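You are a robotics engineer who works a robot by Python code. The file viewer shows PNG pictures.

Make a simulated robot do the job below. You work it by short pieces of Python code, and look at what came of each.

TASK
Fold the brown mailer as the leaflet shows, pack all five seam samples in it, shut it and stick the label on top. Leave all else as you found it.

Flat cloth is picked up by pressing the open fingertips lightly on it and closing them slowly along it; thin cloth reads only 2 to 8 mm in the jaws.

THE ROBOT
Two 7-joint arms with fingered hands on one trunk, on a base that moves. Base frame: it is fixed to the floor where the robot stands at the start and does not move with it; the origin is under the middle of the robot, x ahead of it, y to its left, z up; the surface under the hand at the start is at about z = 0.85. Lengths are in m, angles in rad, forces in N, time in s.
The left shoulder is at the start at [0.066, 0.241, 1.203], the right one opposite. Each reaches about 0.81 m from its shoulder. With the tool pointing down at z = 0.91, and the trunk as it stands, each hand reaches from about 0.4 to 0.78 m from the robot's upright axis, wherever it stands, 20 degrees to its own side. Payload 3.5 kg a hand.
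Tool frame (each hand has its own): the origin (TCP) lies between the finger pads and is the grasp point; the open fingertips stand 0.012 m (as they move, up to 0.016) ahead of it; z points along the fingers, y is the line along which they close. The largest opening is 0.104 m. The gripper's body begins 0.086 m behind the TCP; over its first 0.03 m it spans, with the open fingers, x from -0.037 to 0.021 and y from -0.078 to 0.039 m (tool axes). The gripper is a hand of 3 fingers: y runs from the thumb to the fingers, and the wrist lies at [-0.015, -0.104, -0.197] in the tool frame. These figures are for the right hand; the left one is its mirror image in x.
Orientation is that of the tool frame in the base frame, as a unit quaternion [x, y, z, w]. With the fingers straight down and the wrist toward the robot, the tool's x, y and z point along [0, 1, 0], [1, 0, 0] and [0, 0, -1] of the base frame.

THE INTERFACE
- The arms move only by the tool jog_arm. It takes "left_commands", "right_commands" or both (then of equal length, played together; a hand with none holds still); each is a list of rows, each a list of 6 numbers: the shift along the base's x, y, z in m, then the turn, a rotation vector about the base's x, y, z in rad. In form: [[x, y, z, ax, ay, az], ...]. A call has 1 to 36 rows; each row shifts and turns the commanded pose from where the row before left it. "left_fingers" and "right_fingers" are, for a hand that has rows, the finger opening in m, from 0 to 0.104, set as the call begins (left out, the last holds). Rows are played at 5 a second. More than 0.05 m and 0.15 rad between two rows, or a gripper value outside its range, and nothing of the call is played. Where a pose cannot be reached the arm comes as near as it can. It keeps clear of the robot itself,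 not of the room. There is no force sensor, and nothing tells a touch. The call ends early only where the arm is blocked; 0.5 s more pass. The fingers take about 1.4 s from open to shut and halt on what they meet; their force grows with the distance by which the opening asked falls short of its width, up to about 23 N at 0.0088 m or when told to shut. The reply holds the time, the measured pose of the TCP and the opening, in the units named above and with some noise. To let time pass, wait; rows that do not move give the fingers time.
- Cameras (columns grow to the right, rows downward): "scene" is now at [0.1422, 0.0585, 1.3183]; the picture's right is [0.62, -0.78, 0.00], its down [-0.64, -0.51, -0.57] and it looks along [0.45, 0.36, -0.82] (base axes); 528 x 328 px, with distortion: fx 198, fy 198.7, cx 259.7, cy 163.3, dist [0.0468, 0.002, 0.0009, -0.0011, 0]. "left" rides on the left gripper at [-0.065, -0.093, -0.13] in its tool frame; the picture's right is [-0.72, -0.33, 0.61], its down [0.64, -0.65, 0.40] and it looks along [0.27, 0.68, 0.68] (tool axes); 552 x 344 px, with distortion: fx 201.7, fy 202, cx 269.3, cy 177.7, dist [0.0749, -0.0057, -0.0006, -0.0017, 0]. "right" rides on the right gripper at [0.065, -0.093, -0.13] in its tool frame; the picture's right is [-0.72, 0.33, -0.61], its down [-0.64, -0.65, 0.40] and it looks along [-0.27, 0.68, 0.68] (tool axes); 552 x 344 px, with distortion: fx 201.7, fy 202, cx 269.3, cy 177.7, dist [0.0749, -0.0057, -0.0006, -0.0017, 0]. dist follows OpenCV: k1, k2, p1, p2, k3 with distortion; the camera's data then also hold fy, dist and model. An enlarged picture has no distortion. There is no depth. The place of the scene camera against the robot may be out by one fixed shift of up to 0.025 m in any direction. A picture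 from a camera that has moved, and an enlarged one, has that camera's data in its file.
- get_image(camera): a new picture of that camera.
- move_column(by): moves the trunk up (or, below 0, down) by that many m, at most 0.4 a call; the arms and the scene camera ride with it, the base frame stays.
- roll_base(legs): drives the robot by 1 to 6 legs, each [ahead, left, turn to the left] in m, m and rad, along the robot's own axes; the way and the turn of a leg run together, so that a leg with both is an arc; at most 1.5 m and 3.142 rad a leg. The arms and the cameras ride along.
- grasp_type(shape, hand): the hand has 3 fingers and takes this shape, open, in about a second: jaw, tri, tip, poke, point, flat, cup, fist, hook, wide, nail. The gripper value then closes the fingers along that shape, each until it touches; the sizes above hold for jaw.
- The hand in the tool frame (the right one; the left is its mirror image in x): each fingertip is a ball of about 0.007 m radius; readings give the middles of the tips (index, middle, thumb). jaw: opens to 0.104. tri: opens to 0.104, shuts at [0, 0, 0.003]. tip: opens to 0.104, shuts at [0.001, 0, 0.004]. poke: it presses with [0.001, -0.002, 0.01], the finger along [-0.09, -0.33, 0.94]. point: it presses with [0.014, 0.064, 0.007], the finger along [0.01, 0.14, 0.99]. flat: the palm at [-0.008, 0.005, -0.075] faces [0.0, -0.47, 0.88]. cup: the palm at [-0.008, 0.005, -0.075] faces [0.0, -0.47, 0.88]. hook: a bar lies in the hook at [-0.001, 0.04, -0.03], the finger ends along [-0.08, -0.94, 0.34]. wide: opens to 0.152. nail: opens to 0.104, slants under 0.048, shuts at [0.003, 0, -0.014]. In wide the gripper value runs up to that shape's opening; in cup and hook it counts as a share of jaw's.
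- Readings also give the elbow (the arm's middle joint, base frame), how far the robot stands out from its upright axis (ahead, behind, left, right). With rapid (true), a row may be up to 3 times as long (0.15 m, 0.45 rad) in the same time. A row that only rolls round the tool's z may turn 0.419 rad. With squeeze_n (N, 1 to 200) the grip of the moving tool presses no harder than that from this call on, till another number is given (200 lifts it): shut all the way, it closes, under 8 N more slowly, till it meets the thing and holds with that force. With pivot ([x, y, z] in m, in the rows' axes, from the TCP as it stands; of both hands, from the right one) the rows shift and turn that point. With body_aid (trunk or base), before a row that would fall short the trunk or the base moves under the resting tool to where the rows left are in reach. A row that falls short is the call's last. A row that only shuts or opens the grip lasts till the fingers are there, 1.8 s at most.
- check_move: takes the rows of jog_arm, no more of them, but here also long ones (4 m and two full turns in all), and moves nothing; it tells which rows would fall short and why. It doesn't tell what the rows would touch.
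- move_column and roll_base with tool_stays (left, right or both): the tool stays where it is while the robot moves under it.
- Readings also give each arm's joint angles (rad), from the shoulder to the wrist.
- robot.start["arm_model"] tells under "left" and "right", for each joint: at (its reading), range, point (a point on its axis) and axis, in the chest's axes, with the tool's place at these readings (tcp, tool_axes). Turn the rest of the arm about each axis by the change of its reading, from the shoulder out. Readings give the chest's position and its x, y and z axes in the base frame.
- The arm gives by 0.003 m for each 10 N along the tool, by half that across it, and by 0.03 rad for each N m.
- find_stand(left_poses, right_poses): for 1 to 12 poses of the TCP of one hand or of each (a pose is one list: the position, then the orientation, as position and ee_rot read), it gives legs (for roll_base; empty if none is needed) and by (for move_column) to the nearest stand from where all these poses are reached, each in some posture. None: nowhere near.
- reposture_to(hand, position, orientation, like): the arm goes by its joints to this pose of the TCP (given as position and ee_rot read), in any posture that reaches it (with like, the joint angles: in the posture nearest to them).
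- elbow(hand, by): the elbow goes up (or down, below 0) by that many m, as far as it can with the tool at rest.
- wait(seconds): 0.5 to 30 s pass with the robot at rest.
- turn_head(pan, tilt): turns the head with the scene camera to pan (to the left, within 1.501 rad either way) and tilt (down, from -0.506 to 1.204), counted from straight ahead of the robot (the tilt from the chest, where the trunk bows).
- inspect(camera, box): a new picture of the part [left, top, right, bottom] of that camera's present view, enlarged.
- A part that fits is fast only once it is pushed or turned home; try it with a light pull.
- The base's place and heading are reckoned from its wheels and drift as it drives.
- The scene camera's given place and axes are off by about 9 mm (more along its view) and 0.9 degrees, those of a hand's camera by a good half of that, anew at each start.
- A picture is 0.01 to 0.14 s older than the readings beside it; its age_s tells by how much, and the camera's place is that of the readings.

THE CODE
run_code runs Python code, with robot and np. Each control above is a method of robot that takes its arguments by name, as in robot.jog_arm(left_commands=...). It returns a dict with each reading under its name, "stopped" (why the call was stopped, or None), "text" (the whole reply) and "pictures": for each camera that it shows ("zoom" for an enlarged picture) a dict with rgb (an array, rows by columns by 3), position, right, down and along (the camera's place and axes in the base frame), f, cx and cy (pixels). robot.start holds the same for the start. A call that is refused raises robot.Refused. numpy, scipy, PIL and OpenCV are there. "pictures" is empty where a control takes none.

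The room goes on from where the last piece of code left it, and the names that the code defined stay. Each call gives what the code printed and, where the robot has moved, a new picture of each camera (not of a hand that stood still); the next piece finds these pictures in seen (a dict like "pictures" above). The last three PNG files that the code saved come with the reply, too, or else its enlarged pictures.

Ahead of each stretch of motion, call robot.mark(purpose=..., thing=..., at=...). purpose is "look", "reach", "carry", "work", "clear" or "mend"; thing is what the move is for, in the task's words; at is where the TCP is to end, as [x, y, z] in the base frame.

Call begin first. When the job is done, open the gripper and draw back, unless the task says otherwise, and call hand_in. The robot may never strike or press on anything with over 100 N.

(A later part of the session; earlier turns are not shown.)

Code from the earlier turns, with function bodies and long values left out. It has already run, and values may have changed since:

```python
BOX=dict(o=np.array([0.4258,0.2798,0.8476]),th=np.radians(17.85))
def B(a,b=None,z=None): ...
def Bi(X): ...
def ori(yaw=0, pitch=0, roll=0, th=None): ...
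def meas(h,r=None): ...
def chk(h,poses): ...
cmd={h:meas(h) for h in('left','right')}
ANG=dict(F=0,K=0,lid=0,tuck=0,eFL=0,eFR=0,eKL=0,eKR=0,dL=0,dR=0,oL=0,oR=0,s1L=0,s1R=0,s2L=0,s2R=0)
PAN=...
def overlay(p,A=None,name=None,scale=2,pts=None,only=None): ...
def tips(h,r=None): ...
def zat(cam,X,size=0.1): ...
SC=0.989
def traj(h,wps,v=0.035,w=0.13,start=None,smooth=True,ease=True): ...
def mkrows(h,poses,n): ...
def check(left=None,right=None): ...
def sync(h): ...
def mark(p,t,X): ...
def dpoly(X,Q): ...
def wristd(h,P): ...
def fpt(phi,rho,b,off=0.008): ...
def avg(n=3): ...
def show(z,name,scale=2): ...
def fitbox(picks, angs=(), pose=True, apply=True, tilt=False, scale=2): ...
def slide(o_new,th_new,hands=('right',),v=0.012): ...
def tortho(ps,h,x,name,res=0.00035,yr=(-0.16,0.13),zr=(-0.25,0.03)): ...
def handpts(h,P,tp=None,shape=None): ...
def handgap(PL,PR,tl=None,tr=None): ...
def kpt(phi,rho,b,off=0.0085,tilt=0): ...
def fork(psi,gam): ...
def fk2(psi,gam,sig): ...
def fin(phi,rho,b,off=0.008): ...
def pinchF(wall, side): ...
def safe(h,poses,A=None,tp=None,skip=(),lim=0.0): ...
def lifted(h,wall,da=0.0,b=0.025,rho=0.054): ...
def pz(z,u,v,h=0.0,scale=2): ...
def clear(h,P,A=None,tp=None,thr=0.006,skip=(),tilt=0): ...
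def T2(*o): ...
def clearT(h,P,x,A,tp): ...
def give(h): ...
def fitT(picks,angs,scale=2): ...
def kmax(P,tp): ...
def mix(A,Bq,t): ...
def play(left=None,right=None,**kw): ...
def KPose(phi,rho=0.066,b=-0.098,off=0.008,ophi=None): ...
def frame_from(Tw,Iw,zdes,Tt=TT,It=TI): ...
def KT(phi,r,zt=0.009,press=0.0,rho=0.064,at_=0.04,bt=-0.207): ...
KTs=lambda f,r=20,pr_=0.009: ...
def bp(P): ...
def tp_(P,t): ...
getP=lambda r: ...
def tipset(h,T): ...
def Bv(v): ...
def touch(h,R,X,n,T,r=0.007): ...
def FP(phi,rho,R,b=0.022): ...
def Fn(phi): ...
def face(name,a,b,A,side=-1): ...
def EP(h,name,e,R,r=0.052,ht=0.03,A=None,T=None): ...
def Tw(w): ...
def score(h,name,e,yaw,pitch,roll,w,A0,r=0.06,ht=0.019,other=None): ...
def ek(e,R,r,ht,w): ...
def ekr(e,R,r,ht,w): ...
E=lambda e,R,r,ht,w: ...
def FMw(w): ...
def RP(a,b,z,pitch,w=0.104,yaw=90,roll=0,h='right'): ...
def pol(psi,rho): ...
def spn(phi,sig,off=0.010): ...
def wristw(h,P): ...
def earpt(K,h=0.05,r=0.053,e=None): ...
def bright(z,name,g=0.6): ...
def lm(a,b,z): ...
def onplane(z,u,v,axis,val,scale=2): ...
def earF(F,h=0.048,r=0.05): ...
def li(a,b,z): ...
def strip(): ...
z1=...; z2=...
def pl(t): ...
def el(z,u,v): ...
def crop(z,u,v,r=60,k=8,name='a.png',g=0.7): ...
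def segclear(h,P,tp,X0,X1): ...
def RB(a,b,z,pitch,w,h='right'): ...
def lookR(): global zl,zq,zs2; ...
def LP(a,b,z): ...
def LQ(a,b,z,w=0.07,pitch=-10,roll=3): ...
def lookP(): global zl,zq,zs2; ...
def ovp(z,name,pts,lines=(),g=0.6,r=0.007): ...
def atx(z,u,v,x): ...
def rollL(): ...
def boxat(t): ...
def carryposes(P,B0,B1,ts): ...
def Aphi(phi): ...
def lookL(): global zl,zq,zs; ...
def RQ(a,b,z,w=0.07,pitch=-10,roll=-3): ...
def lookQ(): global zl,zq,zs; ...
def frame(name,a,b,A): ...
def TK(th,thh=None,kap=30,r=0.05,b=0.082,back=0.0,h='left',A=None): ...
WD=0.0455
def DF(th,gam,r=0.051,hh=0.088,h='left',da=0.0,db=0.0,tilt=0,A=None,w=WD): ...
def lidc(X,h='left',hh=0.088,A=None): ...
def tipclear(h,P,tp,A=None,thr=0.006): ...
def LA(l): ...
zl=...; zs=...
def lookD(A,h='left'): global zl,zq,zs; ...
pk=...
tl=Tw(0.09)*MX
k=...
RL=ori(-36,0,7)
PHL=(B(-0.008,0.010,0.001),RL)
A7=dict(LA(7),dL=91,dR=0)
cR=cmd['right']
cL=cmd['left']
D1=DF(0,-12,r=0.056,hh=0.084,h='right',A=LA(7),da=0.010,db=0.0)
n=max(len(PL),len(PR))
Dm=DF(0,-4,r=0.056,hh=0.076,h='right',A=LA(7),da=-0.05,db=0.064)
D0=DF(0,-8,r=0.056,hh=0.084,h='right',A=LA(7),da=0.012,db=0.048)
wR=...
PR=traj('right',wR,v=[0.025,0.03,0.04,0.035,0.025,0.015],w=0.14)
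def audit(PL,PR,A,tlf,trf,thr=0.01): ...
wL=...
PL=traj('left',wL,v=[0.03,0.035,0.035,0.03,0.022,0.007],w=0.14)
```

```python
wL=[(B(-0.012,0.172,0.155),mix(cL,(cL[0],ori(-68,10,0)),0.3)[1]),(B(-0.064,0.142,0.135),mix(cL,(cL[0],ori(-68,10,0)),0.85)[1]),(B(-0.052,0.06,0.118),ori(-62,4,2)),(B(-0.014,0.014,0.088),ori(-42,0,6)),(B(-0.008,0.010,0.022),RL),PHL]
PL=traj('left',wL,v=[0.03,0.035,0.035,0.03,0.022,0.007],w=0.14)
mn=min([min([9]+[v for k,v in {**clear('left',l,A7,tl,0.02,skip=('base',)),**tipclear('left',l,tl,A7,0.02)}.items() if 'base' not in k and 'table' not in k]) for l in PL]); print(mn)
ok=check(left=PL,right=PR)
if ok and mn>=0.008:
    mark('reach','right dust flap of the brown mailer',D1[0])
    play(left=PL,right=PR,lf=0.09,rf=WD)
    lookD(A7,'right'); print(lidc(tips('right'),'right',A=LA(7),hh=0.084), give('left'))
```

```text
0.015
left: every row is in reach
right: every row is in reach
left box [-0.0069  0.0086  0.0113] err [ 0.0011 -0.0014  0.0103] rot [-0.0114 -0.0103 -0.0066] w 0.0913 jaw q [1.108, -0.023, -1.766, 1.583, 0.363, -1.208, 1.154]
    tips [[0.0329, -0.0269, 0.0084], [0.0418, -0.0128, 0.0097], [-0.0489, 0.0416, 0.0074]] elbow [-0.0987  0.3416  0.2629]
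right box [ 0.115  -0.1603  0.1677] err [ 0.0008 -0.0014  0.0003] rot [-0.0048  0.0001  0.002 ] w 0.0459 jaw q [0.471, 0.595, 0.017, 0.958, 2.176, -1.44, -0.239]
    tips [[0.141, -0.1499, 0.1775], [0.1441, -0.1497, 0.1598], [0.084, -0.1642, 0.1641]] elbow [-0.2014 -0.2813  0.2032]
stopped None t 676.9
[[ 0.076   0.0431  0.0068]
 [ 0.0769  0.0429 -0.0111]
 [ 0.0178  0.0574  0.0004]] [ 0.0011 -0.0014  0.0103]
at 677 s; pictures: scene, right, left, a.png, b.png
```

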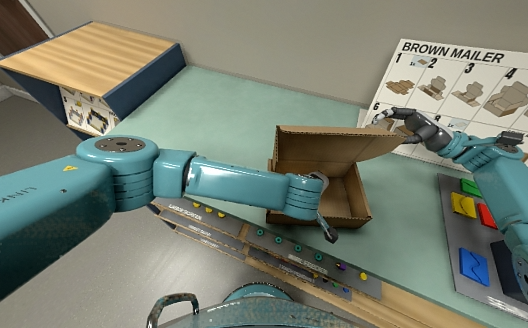

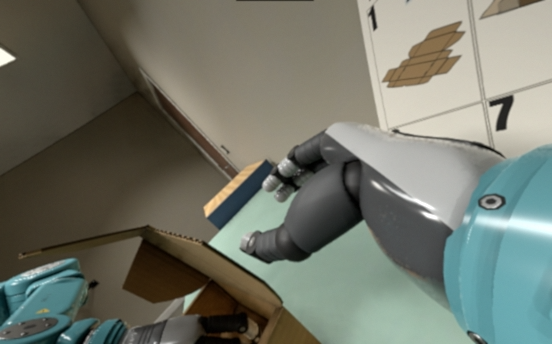

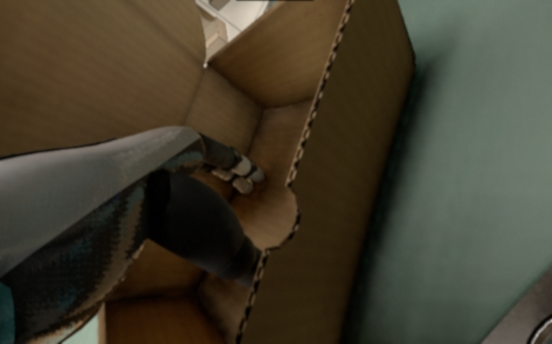

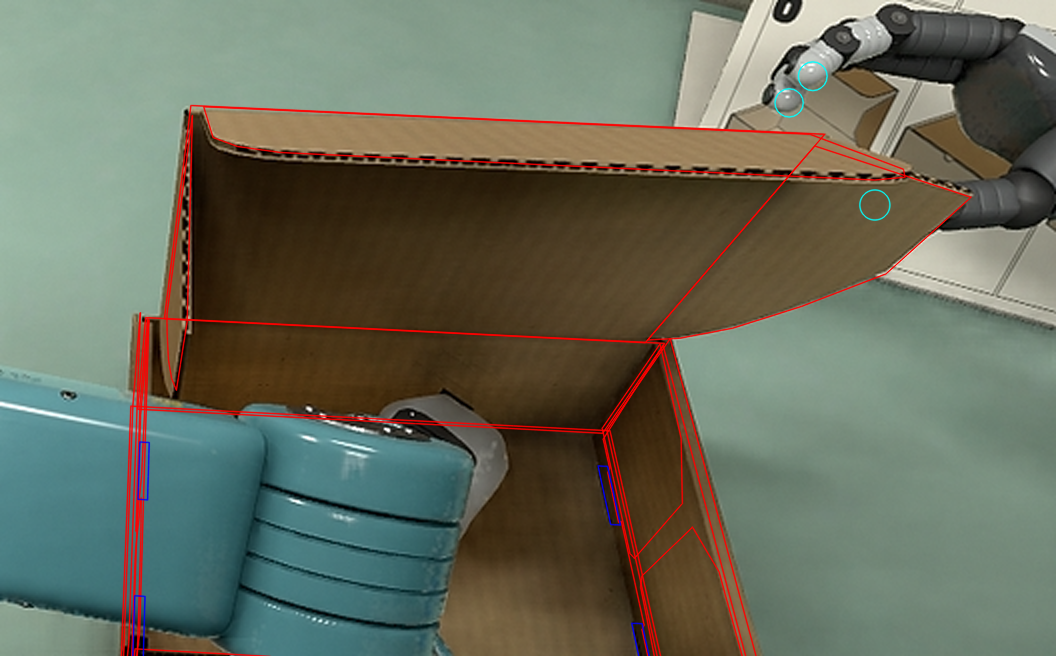

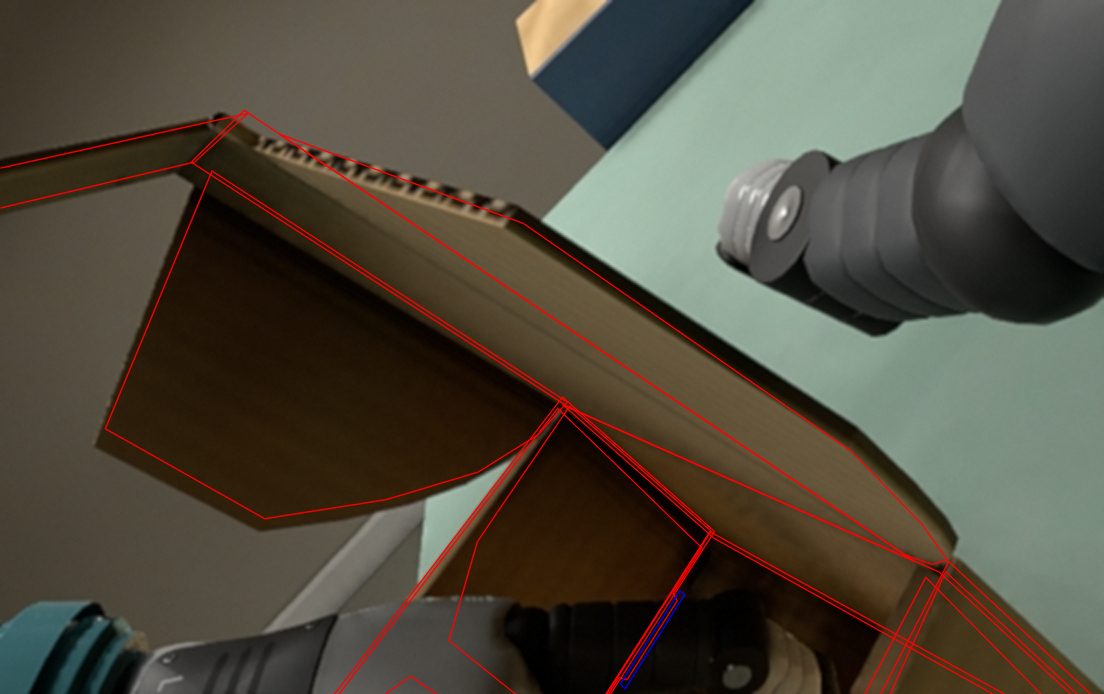

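```python
def DR(th,g,r,l,hh=0.082,**k): return DF(th,g,r=r,hh=hh,h='right',A=LA(l),**k)
wp=[DR(4,-12,.056,10),DR(15,-12,.056,17),DR(32,-12,.056,25)]
print(chk('right',wp), [handgap(meas('left'),P,tl,Tw(WD)) for P in wp])
mark('work','right dust flap of the brown mailer',wp[-1][0])
play(right=traj('right',wp,v=0.012,w=0.08))
lookD(dict(LA(25),dL=91,dR=32),'right'); print(lidc(tips('right'),'right',A=LA(25),hh=0.082), give('left'),give('right'))
```

```text
every row is in reach [(0.16, 'finger', 'thumb'), (0.152, 'finger', 'thumb'), (0.139, 'finger', 'thumb')]
left box [-0.0068  0.0082  0.0111] err [ 0.0012 -0.0018  0.0101] rot [-0.0114 -0.0101 -0.0077] w 0.0893 jaw q [1.108, -0.024, -1.768, 1.583, 0.363, -1.206, 1.152]
    tips [[0.0329, -0.0273, 0.0082], [0.0405, -0.0127, 0.0092], [-0.0486, 0.0424, 0.009]] elbow [-0.1002  0.3392  0.2633]
right box [ 0.0511 -0.1561  0.1568] err [ 0.0025 -0.0014  0.0013] rot [-0.0042  0.0009 -0.0024] w 0.0441 jaw q [0.234, 0.56, 0.154, 1.154, 2.283, -1.489, -0.545]
    tips [[0.0728, -0.1457, 0.1741], [0.0812, -0.1455, 0.1583], [0.0256, -0.1589, 0.145]] elbow [-0.2562 -0.2805  0.1803]
stopped None t 678.8
[[ 0.0371  0.0389  0.0066]
 [ 0.038   0.0387 -0.0113]
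 [-0.018   0.0521  0.0001]] [ 0.0012 -0.0018  0.0101] [ 0.0025 -0.0014  0.0013]
at 679 s; pictures: scene, right, a.png, b.png
```

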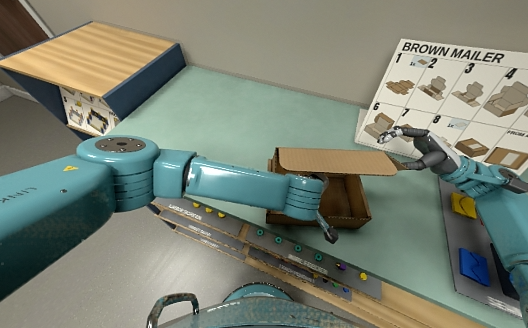

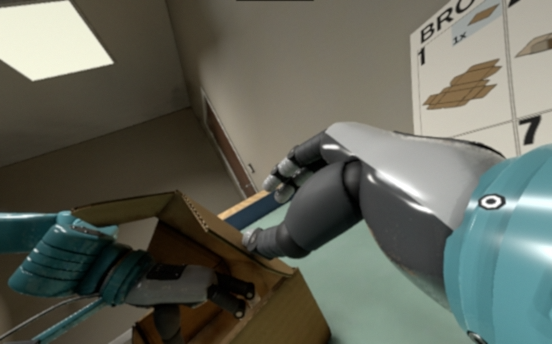

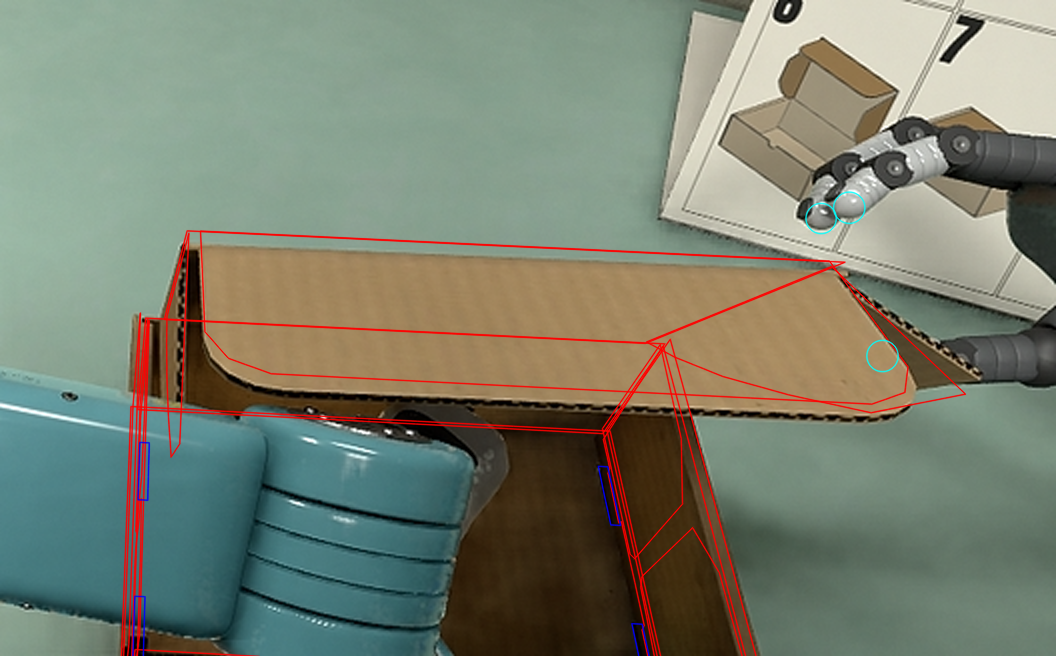

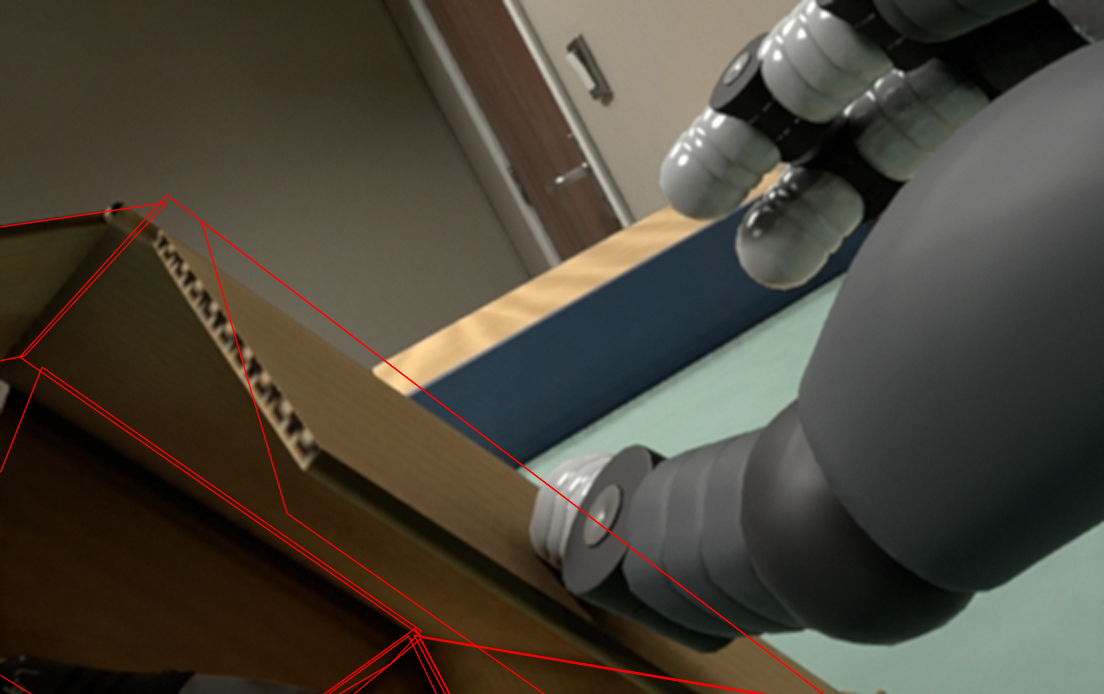

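```python
pk=[(zl,157,232,'dR',0.2957*k,-0.1068*k),(zl,310,461,'dR',0.271*k,-0.1751*k),(zl,116,209,'lid',0.3021*k,-0.1068*k),(zs,980,378,'dR',0.271*k,-0.1751*k),(zs,190,247,'lid',0.3021*k,0.1068*k)]
k=1000/SC
ANG.update(K=92,lid=26,dR=22)
fitbox(pk,angs=('K','lid','dR'),pose=False)
z1=zat('right',B(0.03,-0.12,0.10),0.3); overlay(z1,name='a.png',pts=tips('right'))
z2=zat('left',B(0.05,-0.12,0.12),0.25); overlay(z2,name='b.png',pts=tips('right'))
```

```text
Traceback (most recent call last):
  File "code242", line 1, in <module>
    pk=[(zl,157,232,'dR',0.2957*k,-0.1068*k),(zl,310,461,'dR',0.271*k,-0.1751*k),(zl,116,209,'lid',0.3021*k,-0.1068*k),(zs,980,378,'dR',0.271*k,-0.1751*k),(zs,190,247,'lid',0.3021*k,0.1068*k)]
                         ~~~~~~^~
TypeError: can't multiply sequence by non-int of type 'float'
at 679 s; pictures: none, as the robot has not moved
```

```python
KK=1000/SC
def PK(z,u,v,pn,a,b): return (z,u,v,pn,a*KK,b*KK)
pk=[PK(zl,157,232,'dR',0.2957,-0.1068),PK(zl,310,461,'dR',0.271,-0.1751),PK(zl,116,209,'lid',0.3021,-0.1068),PK(zs,980,378,'dR',0.271,-0.1751),PK(zs,190,247,'lid',0.3021,0.1068)]
ANG.update(K=92,lid=26,dR=22)
fitbox(pk,angs=('K','lid','dR'),pose=False)
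z1=zat('right',B(0.03,-0.12,0.10),0.3); overlay(z1,name='a.png',pts=tips('right'))
z2=zat('left',B(0.05,-0.12,0.12),0.25); overlay(z2,name='b.png',pts=tips('right'))
```

```text
move [95.2387 19.5051] turn None  {'K': 95.2, 'lid': 19.5, 'dR': 21.8} res mm [1.3 0.4 1.4 1.9 1.2]
at 679 s; pictures: a.png, b.png
```

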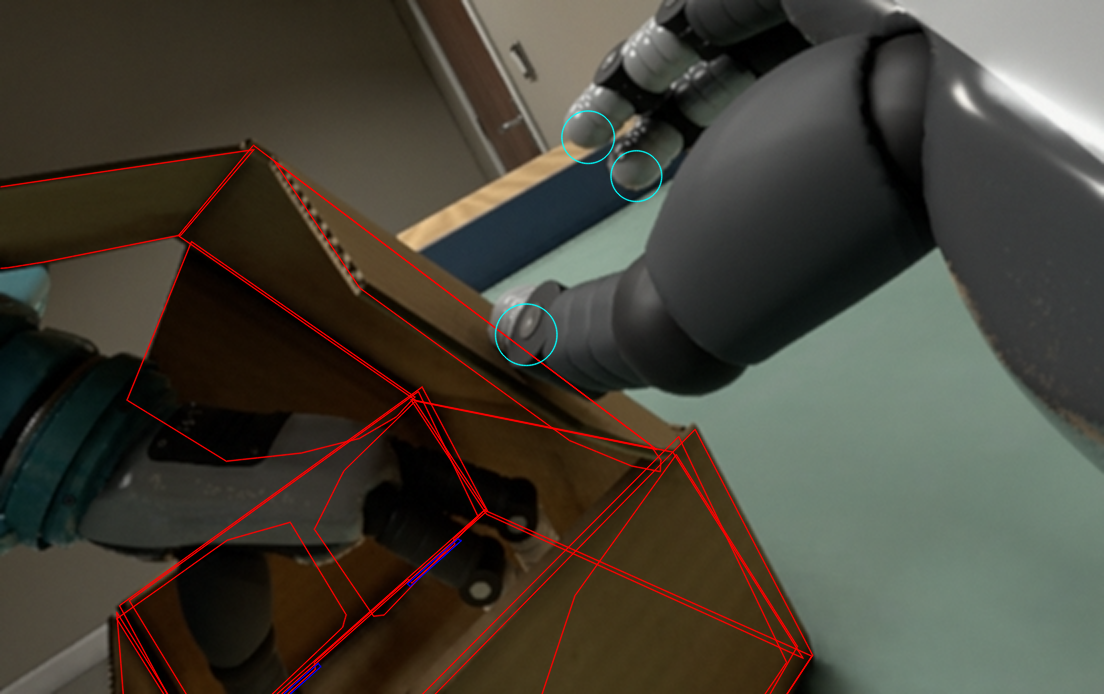

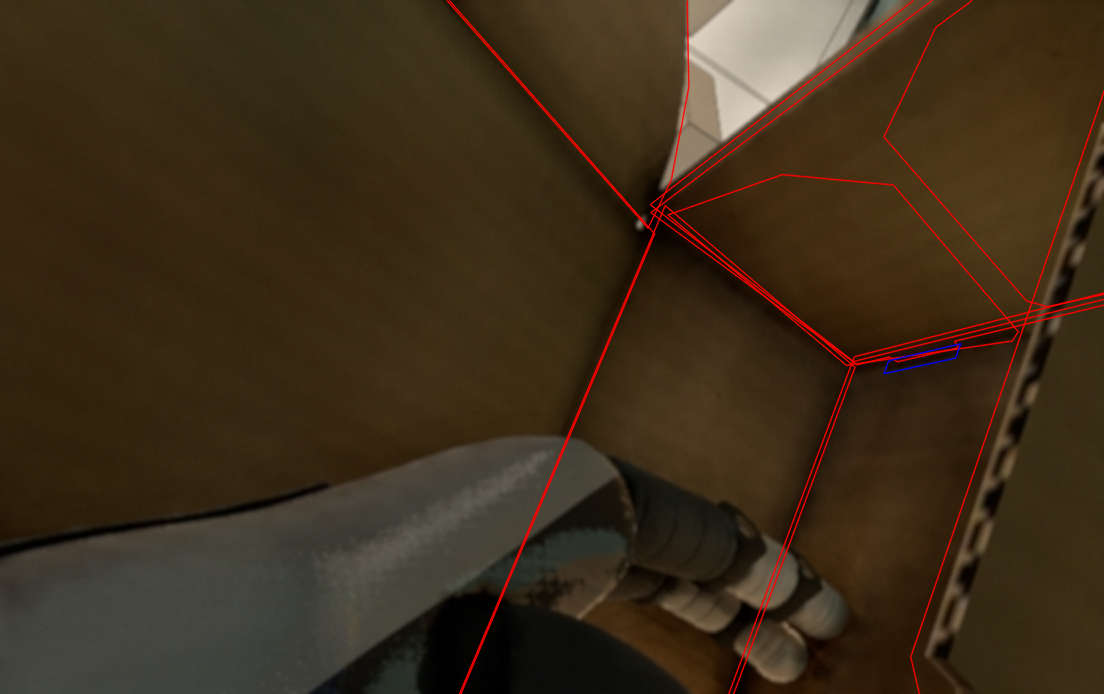

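```python
wp=[DR(46,-8,.055,22),DR(60,-4,.054,19)]
print(chk('right',wp), [handgap(meas('left'),P,tl,Tw(WD)) for P in wp])
mark('work','right dust flap of the brown mailer',wp[-1][0])
play(right=traj('right',wp,v=0.008,w=0.07))
lookD(dict(LA(19),dL=91,dR=60),'right'); print(lidc(tips('right'),'right',A=LA(19),hh=0.082), give('left'),give('right'))
```

```text
every row is in reach [(0.13, 'finger', 'thumb'), (0.12, 'finger', 'thumb')]
left box [-0.0077  0.008   0.0124] err [ 0.0003 -0.002   0.0114] rot [-0.0231 -0.0181 -0.0158] w 0.0904 jaw q [1.105, -0.014, -1.772, 1.599, 0.344, -1.199, 1.161]
    tips [[0.0282, -0.0253, 0.0082], [0.0394, -0.0134, 0.0111], [-0.05, 0.0439, 0.0097]] elbow [-0.0995  0.3408  0.2625]
right box [ 0.0406 -0.1482  0.1537] err [ 0.0023 -0.0071  0.0021] rot [-0.0026 -0.0077  0.0003] w 0.0448 jaw q [0.059, 0.513, 0.225, 1.354, 2.292, -1.3, -0.442]
    tips [[0.065, -0.1417, 0.1693], [0.0719, -0.1416, 0.1527], [0.014, -0.1484, 0.1449]] elbow [-0.3002 -0.2721  0.1634]
stopped None t 680.2
[[ 0.0186  0.0349  0.008 ]
 [ 0.0198  0.0348 -0.0099]
 [-0.0375  0.0416  0.0015]] [ 0.0003 -0.002   0.0114] [ 0.0023 -0.0071  0.0021]
at 680 s; pictures: scene, right, a.png, b.png
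```

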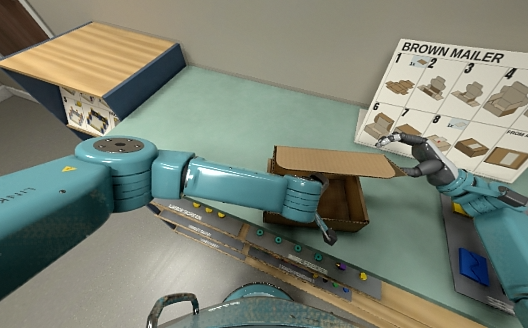

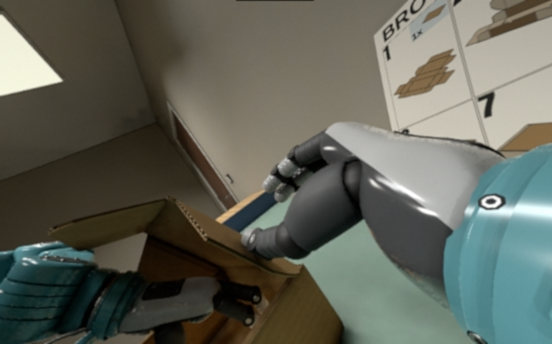

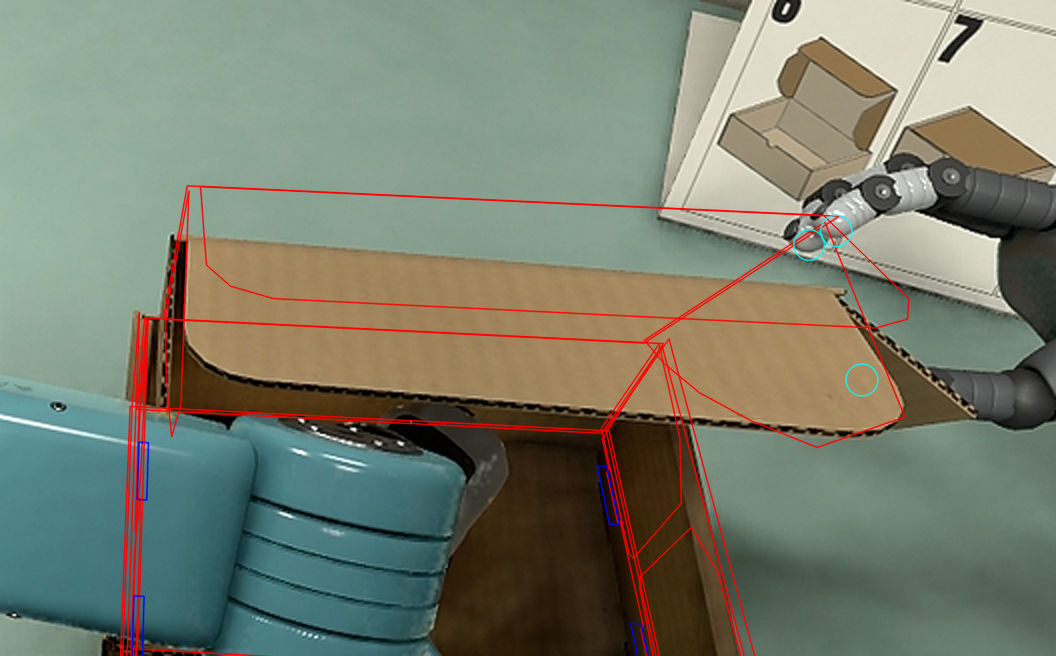

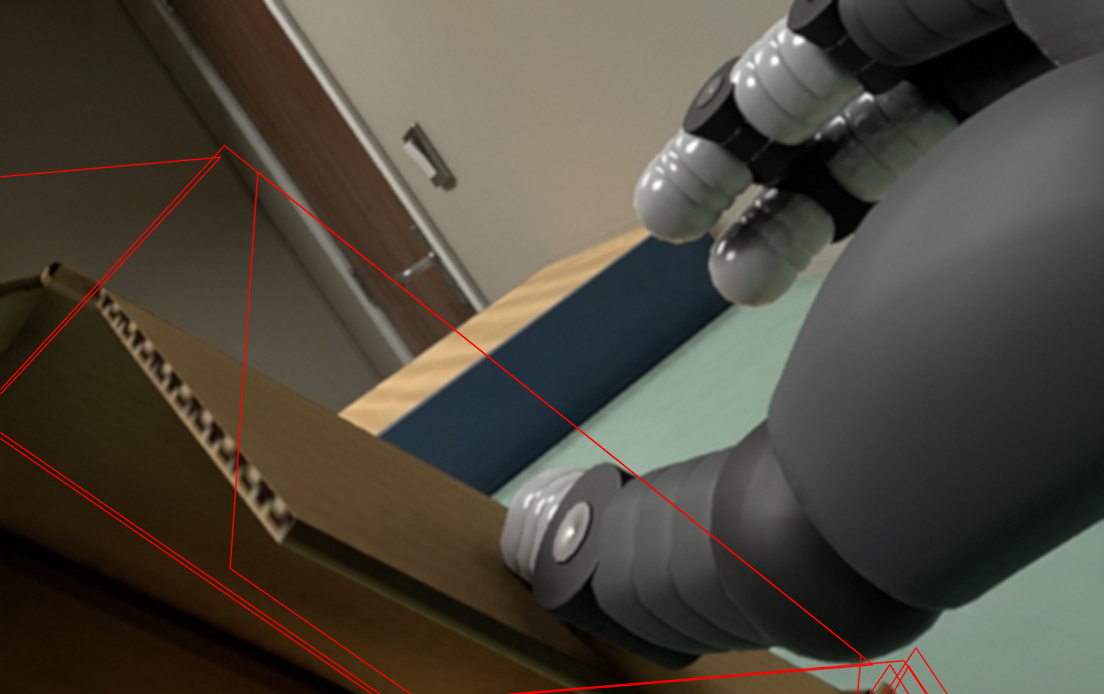

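```python
z1=zat('right',B(0.07,-0.115,0.085),0.08); bright(z1,'a.png',1.6)
z2=zat('left',B(0.07,-0.112,0.085),0.07); bright(z2,'b.png',2.2)
z3=zat('right',B(0.02,-0.12,0.08),0.35); overlay(z3,name='c.png',pts=tips('right'))
```

```text
at 680 s; pictures: a.png, b.png, c.png
```

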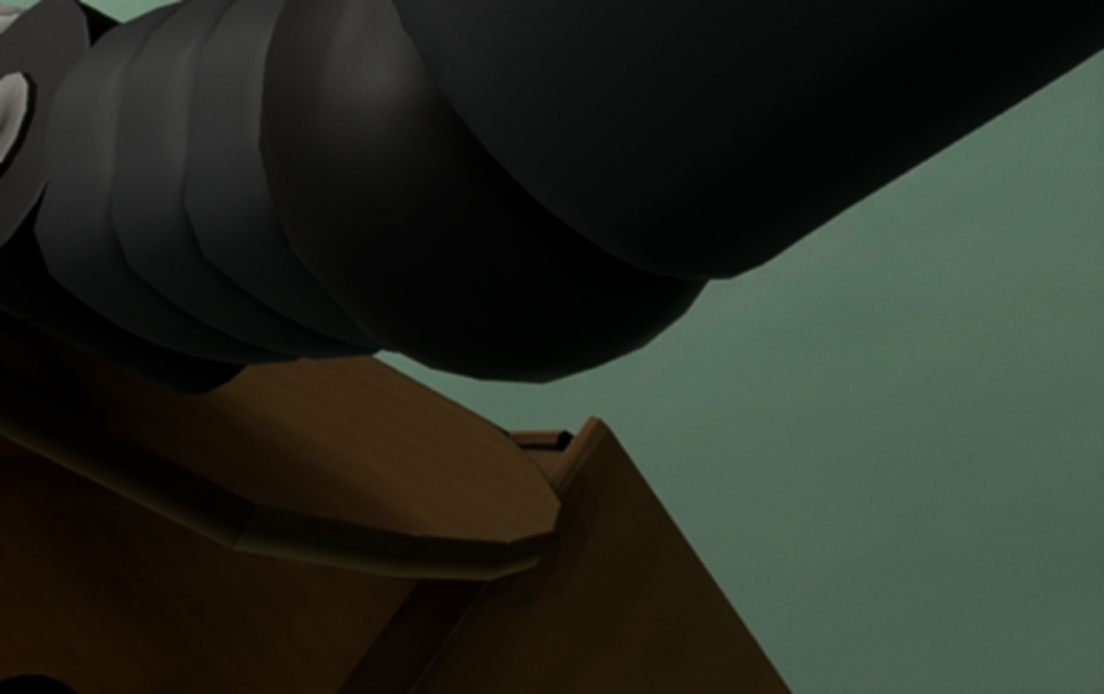

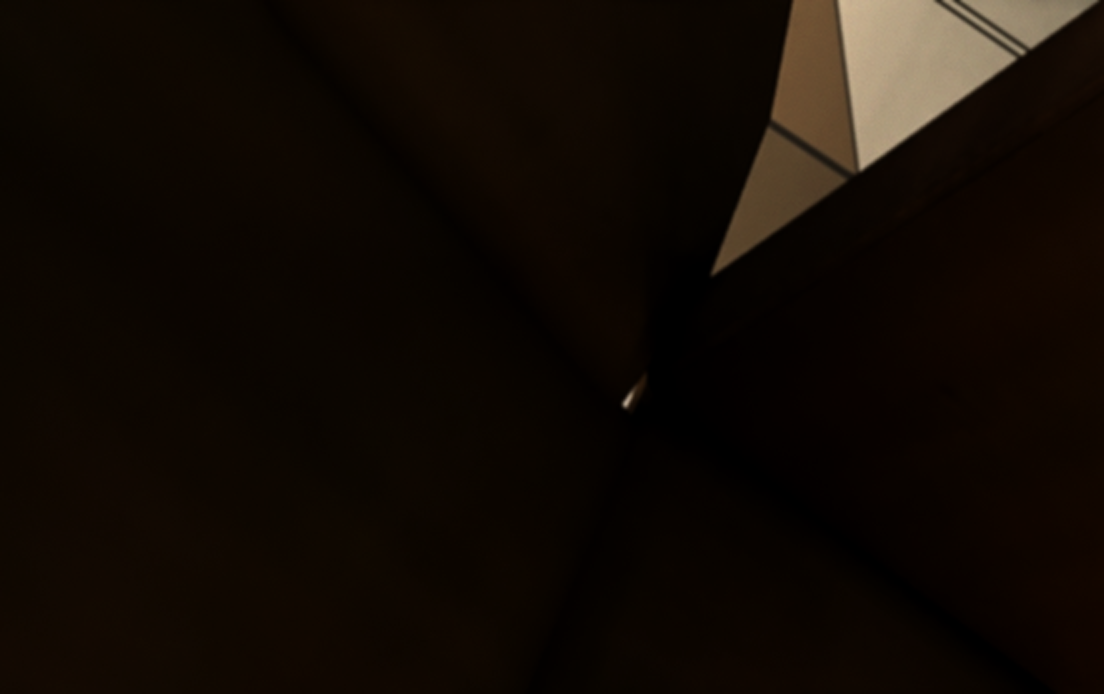

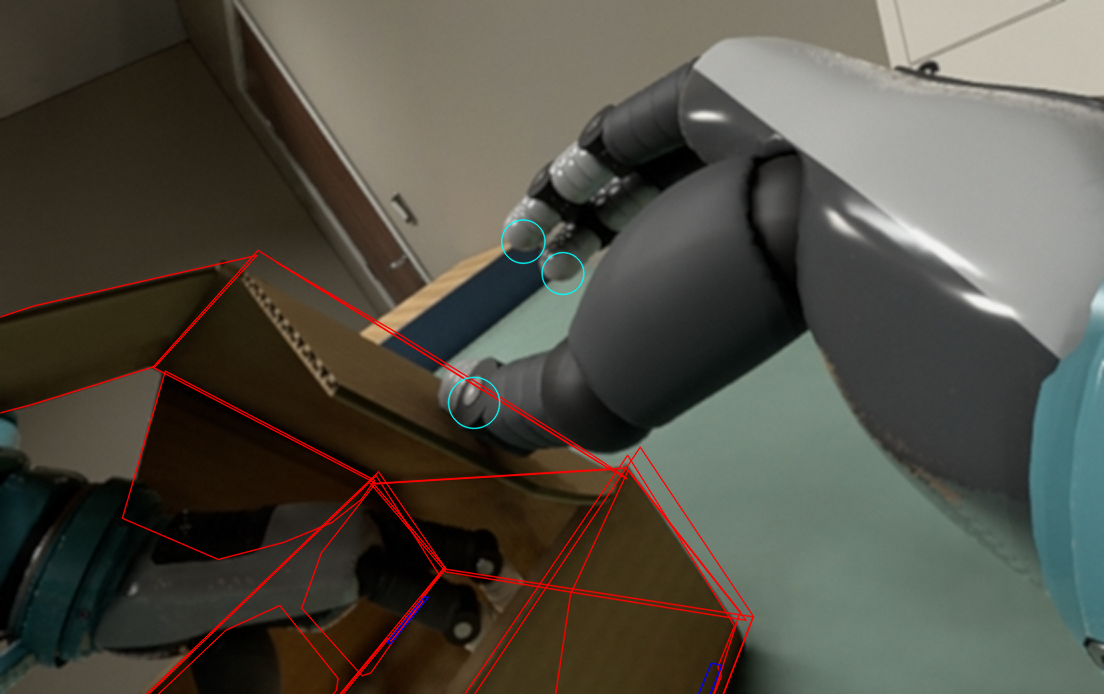

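```python
wp=[DR(30,-12,.056,23),DR(14,-12,.054,16,hh=0.07,da=0.004),DR(8,-14,.047,13,hh=0.044,da=0.006)]
print(chk('right',wp),[clear('right',P,dict(LA(15),dR=15),Tw(WD),0.008) for P in wp[1:]])
mark('mend','right dust flap of the brown mailer',wp[-1][0])
play(right=traj('right',wp,v=0.014,w=0.09))
z1=zat('right',B(0.03,-0.12,0.10),0.35); overlay(z1,name='a.png',pts=tips('right'),A=dict(K=93,lid=12,dR=14))
zs=zat('scene',B(0.02,-0.02,0.10),0.5); overlay(zs,name='b.png',A=dict(K=93,lid=12,dR=14))
```

```text
every row is in reach [{'thumb/dR': 0.003}, {}]
left box [-0.0079  0.0085  0.0124] err [ 0.0001 -0.0015  0.0114] rot [-0.0199 -0.0149 -0.0155] w 0.0884 jaw q [1.105, -0.016, -1.772, 1.595, 0.351, -1.199, 1.159]
    tips [[0.0289, -0.0267, 0.0087], [0.0403, -0.0137, 0.0112], [-0.0505, 0.0431, 0.0087]] elbow [-0.0989  0.3393  0.2646]
right box [ 0.1016 -0.1502  0.1305] err [-0.0016 -0.0007  0.0011] rot [-0.0026 -0.0016 -0.0016] w 0.0456 jaw q [0.517, 0.538, 0.0, 0.766, 2.169, -1.545, -0.483]
    tips [[0.1261, -0.139, 0.1429], [0.131, -0.1387, 0.1257], [0.072, -0.1549, 0.1227]] elbow [-0.1861 -0.2643  0.2022]
stopped None t 682.2
at 682 s; pictures: scene, right, a.png, b.png
```

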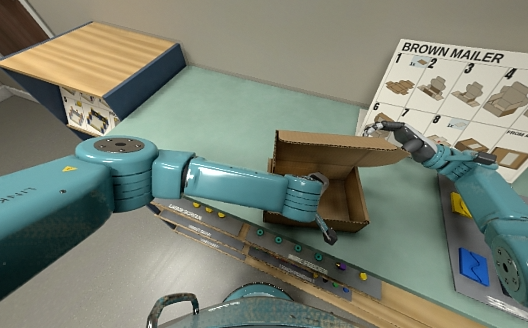

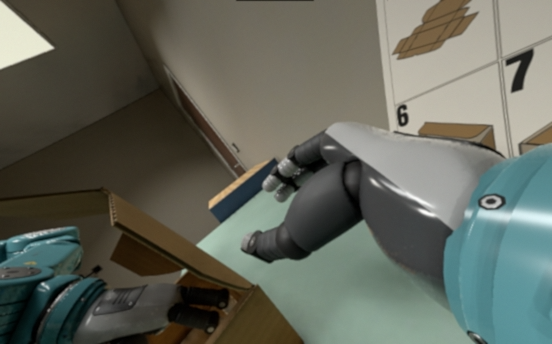

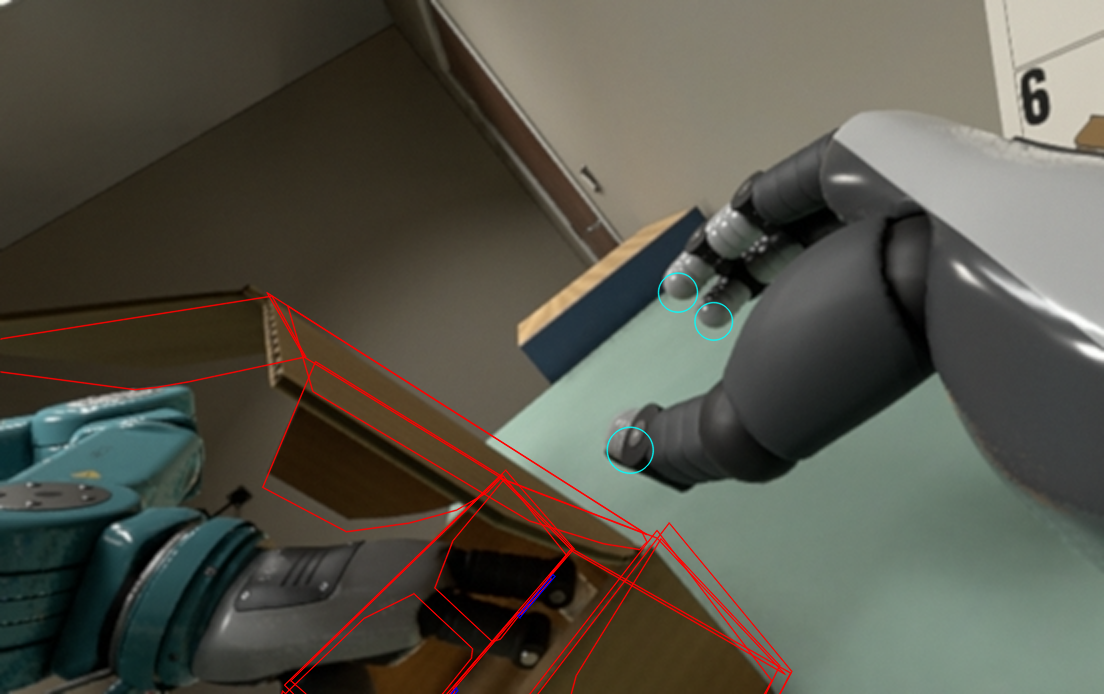

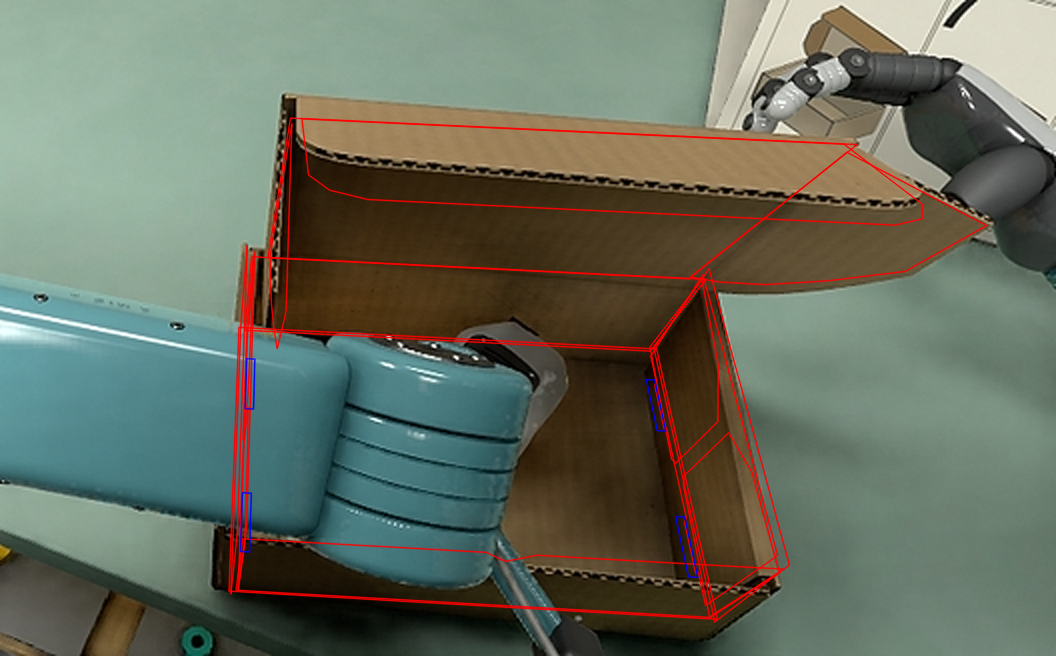

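```python
ANG.update(K=92,lid=10,dR=12)
pk=[PK(zs,215,588,'F',-0.0766,0.1152),PK(zs,714,638,'F',-0.0766,-0.1152),PK(zs,778,589,'F',-0.1538,-0.1152),PK(zs,216,527,'F',-0.1538,0.1152),PK(zs,286,96,'lid',0.3021,0.1068),PK(zs,990,220,'dR',0.271,-0.1751),
    PK(z1,251,289,'lid',0.3021,-0.1068),PK(z1,268,303,'dR',0.2957,-0.1068),PK(z1,277,383,'dR',0.271,-0.1751),PK(z1,505,527,'dR',0.2186,-0.1751)]
fitbox(pk,angs=('K','lid','dR','F'))
overlay(z1,name='a.png',pts=tips('right')); overlay(zs,name='b.png')
print(BOX, lidc(tips('right'),'right',A=ANG,hh=0.0))
```

```text
move [-0.0055  0.0033] turn -2.93  {'K': 94.3, 'lid': 6.5, 'dR': 8.2, 'F': 89.4} res mm [3.1 7.1 2.8 4.6 0.8 1.5 0.9 1.4 1.9 1. ]
{'o': array([0.388 , 0.1344, 0.8514]), 'th': np.float64(0.23526661957473144)} [[0.0788 0.0285 0.0511]
 [0.0804 0.028  0.0332]
 [0.0228 0.0472 0.0412]]
at 682 s; pictures: a.png, b.png
```

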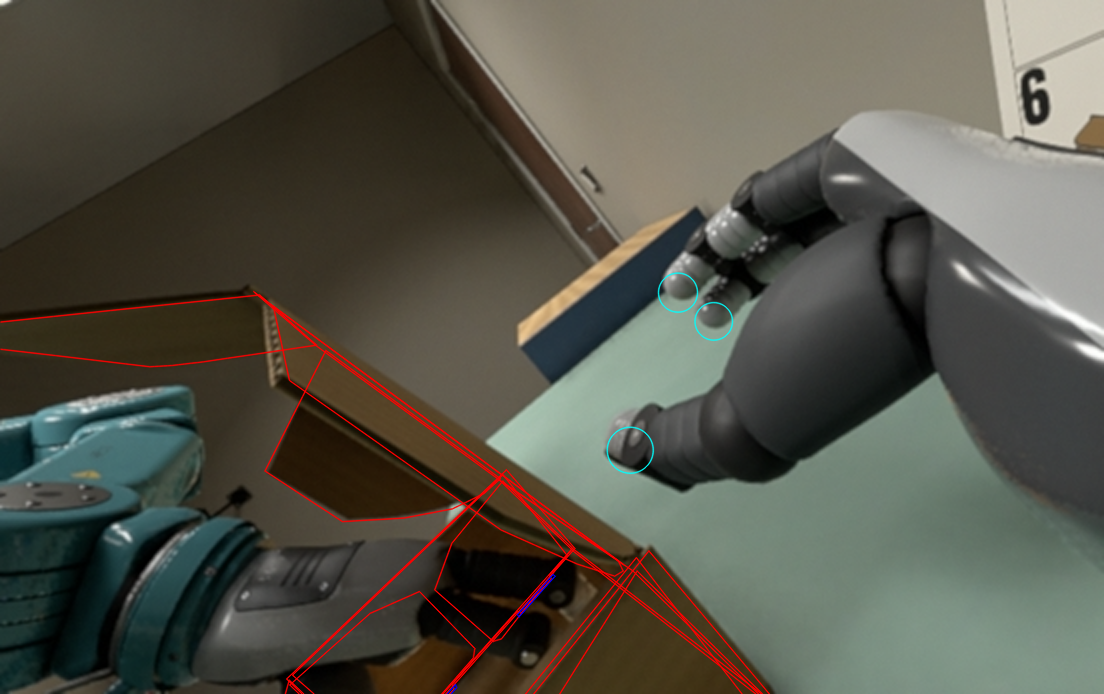

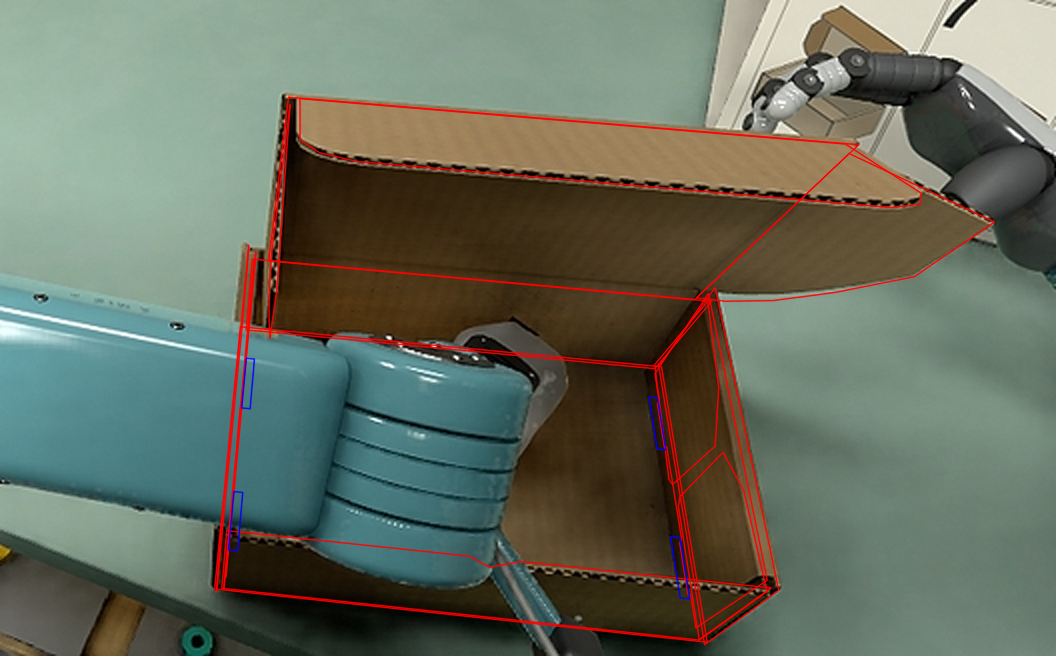

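```python
print({k:np.round(np.array(v),4).tolist() for k,v in PAN.items() if k in ('oR','oL','s1R','s2R')})
za=zat('right',B(0.07,-0.115,0.06),0.14); overlay(za,name='a.png')
zb=zat('scene',B(0.0,-0.11,0.05),0.24); overlay(zb,name='b.png')
zc=zat('left',B(0.03,-0.11,0.05),0.26); overlay(zc,name='c.png')
```

```text
{'oL': [[-0.0776, 0.1187, 0.002], [-0.0776, 0.1968, 0.002], [0.0776, 0.1968, 0.002], [0.0776, 0.1187, 0.002]], 'oR': [[-0.0776, -0.1187, 0.002], [-0.0776, -0.1968, 0.002], [0.0776, -0.1968, 0.002], [0.0776, -0.1187, 0.002]]}
at 682 s; pictures: a.png, b.png, c.png
```

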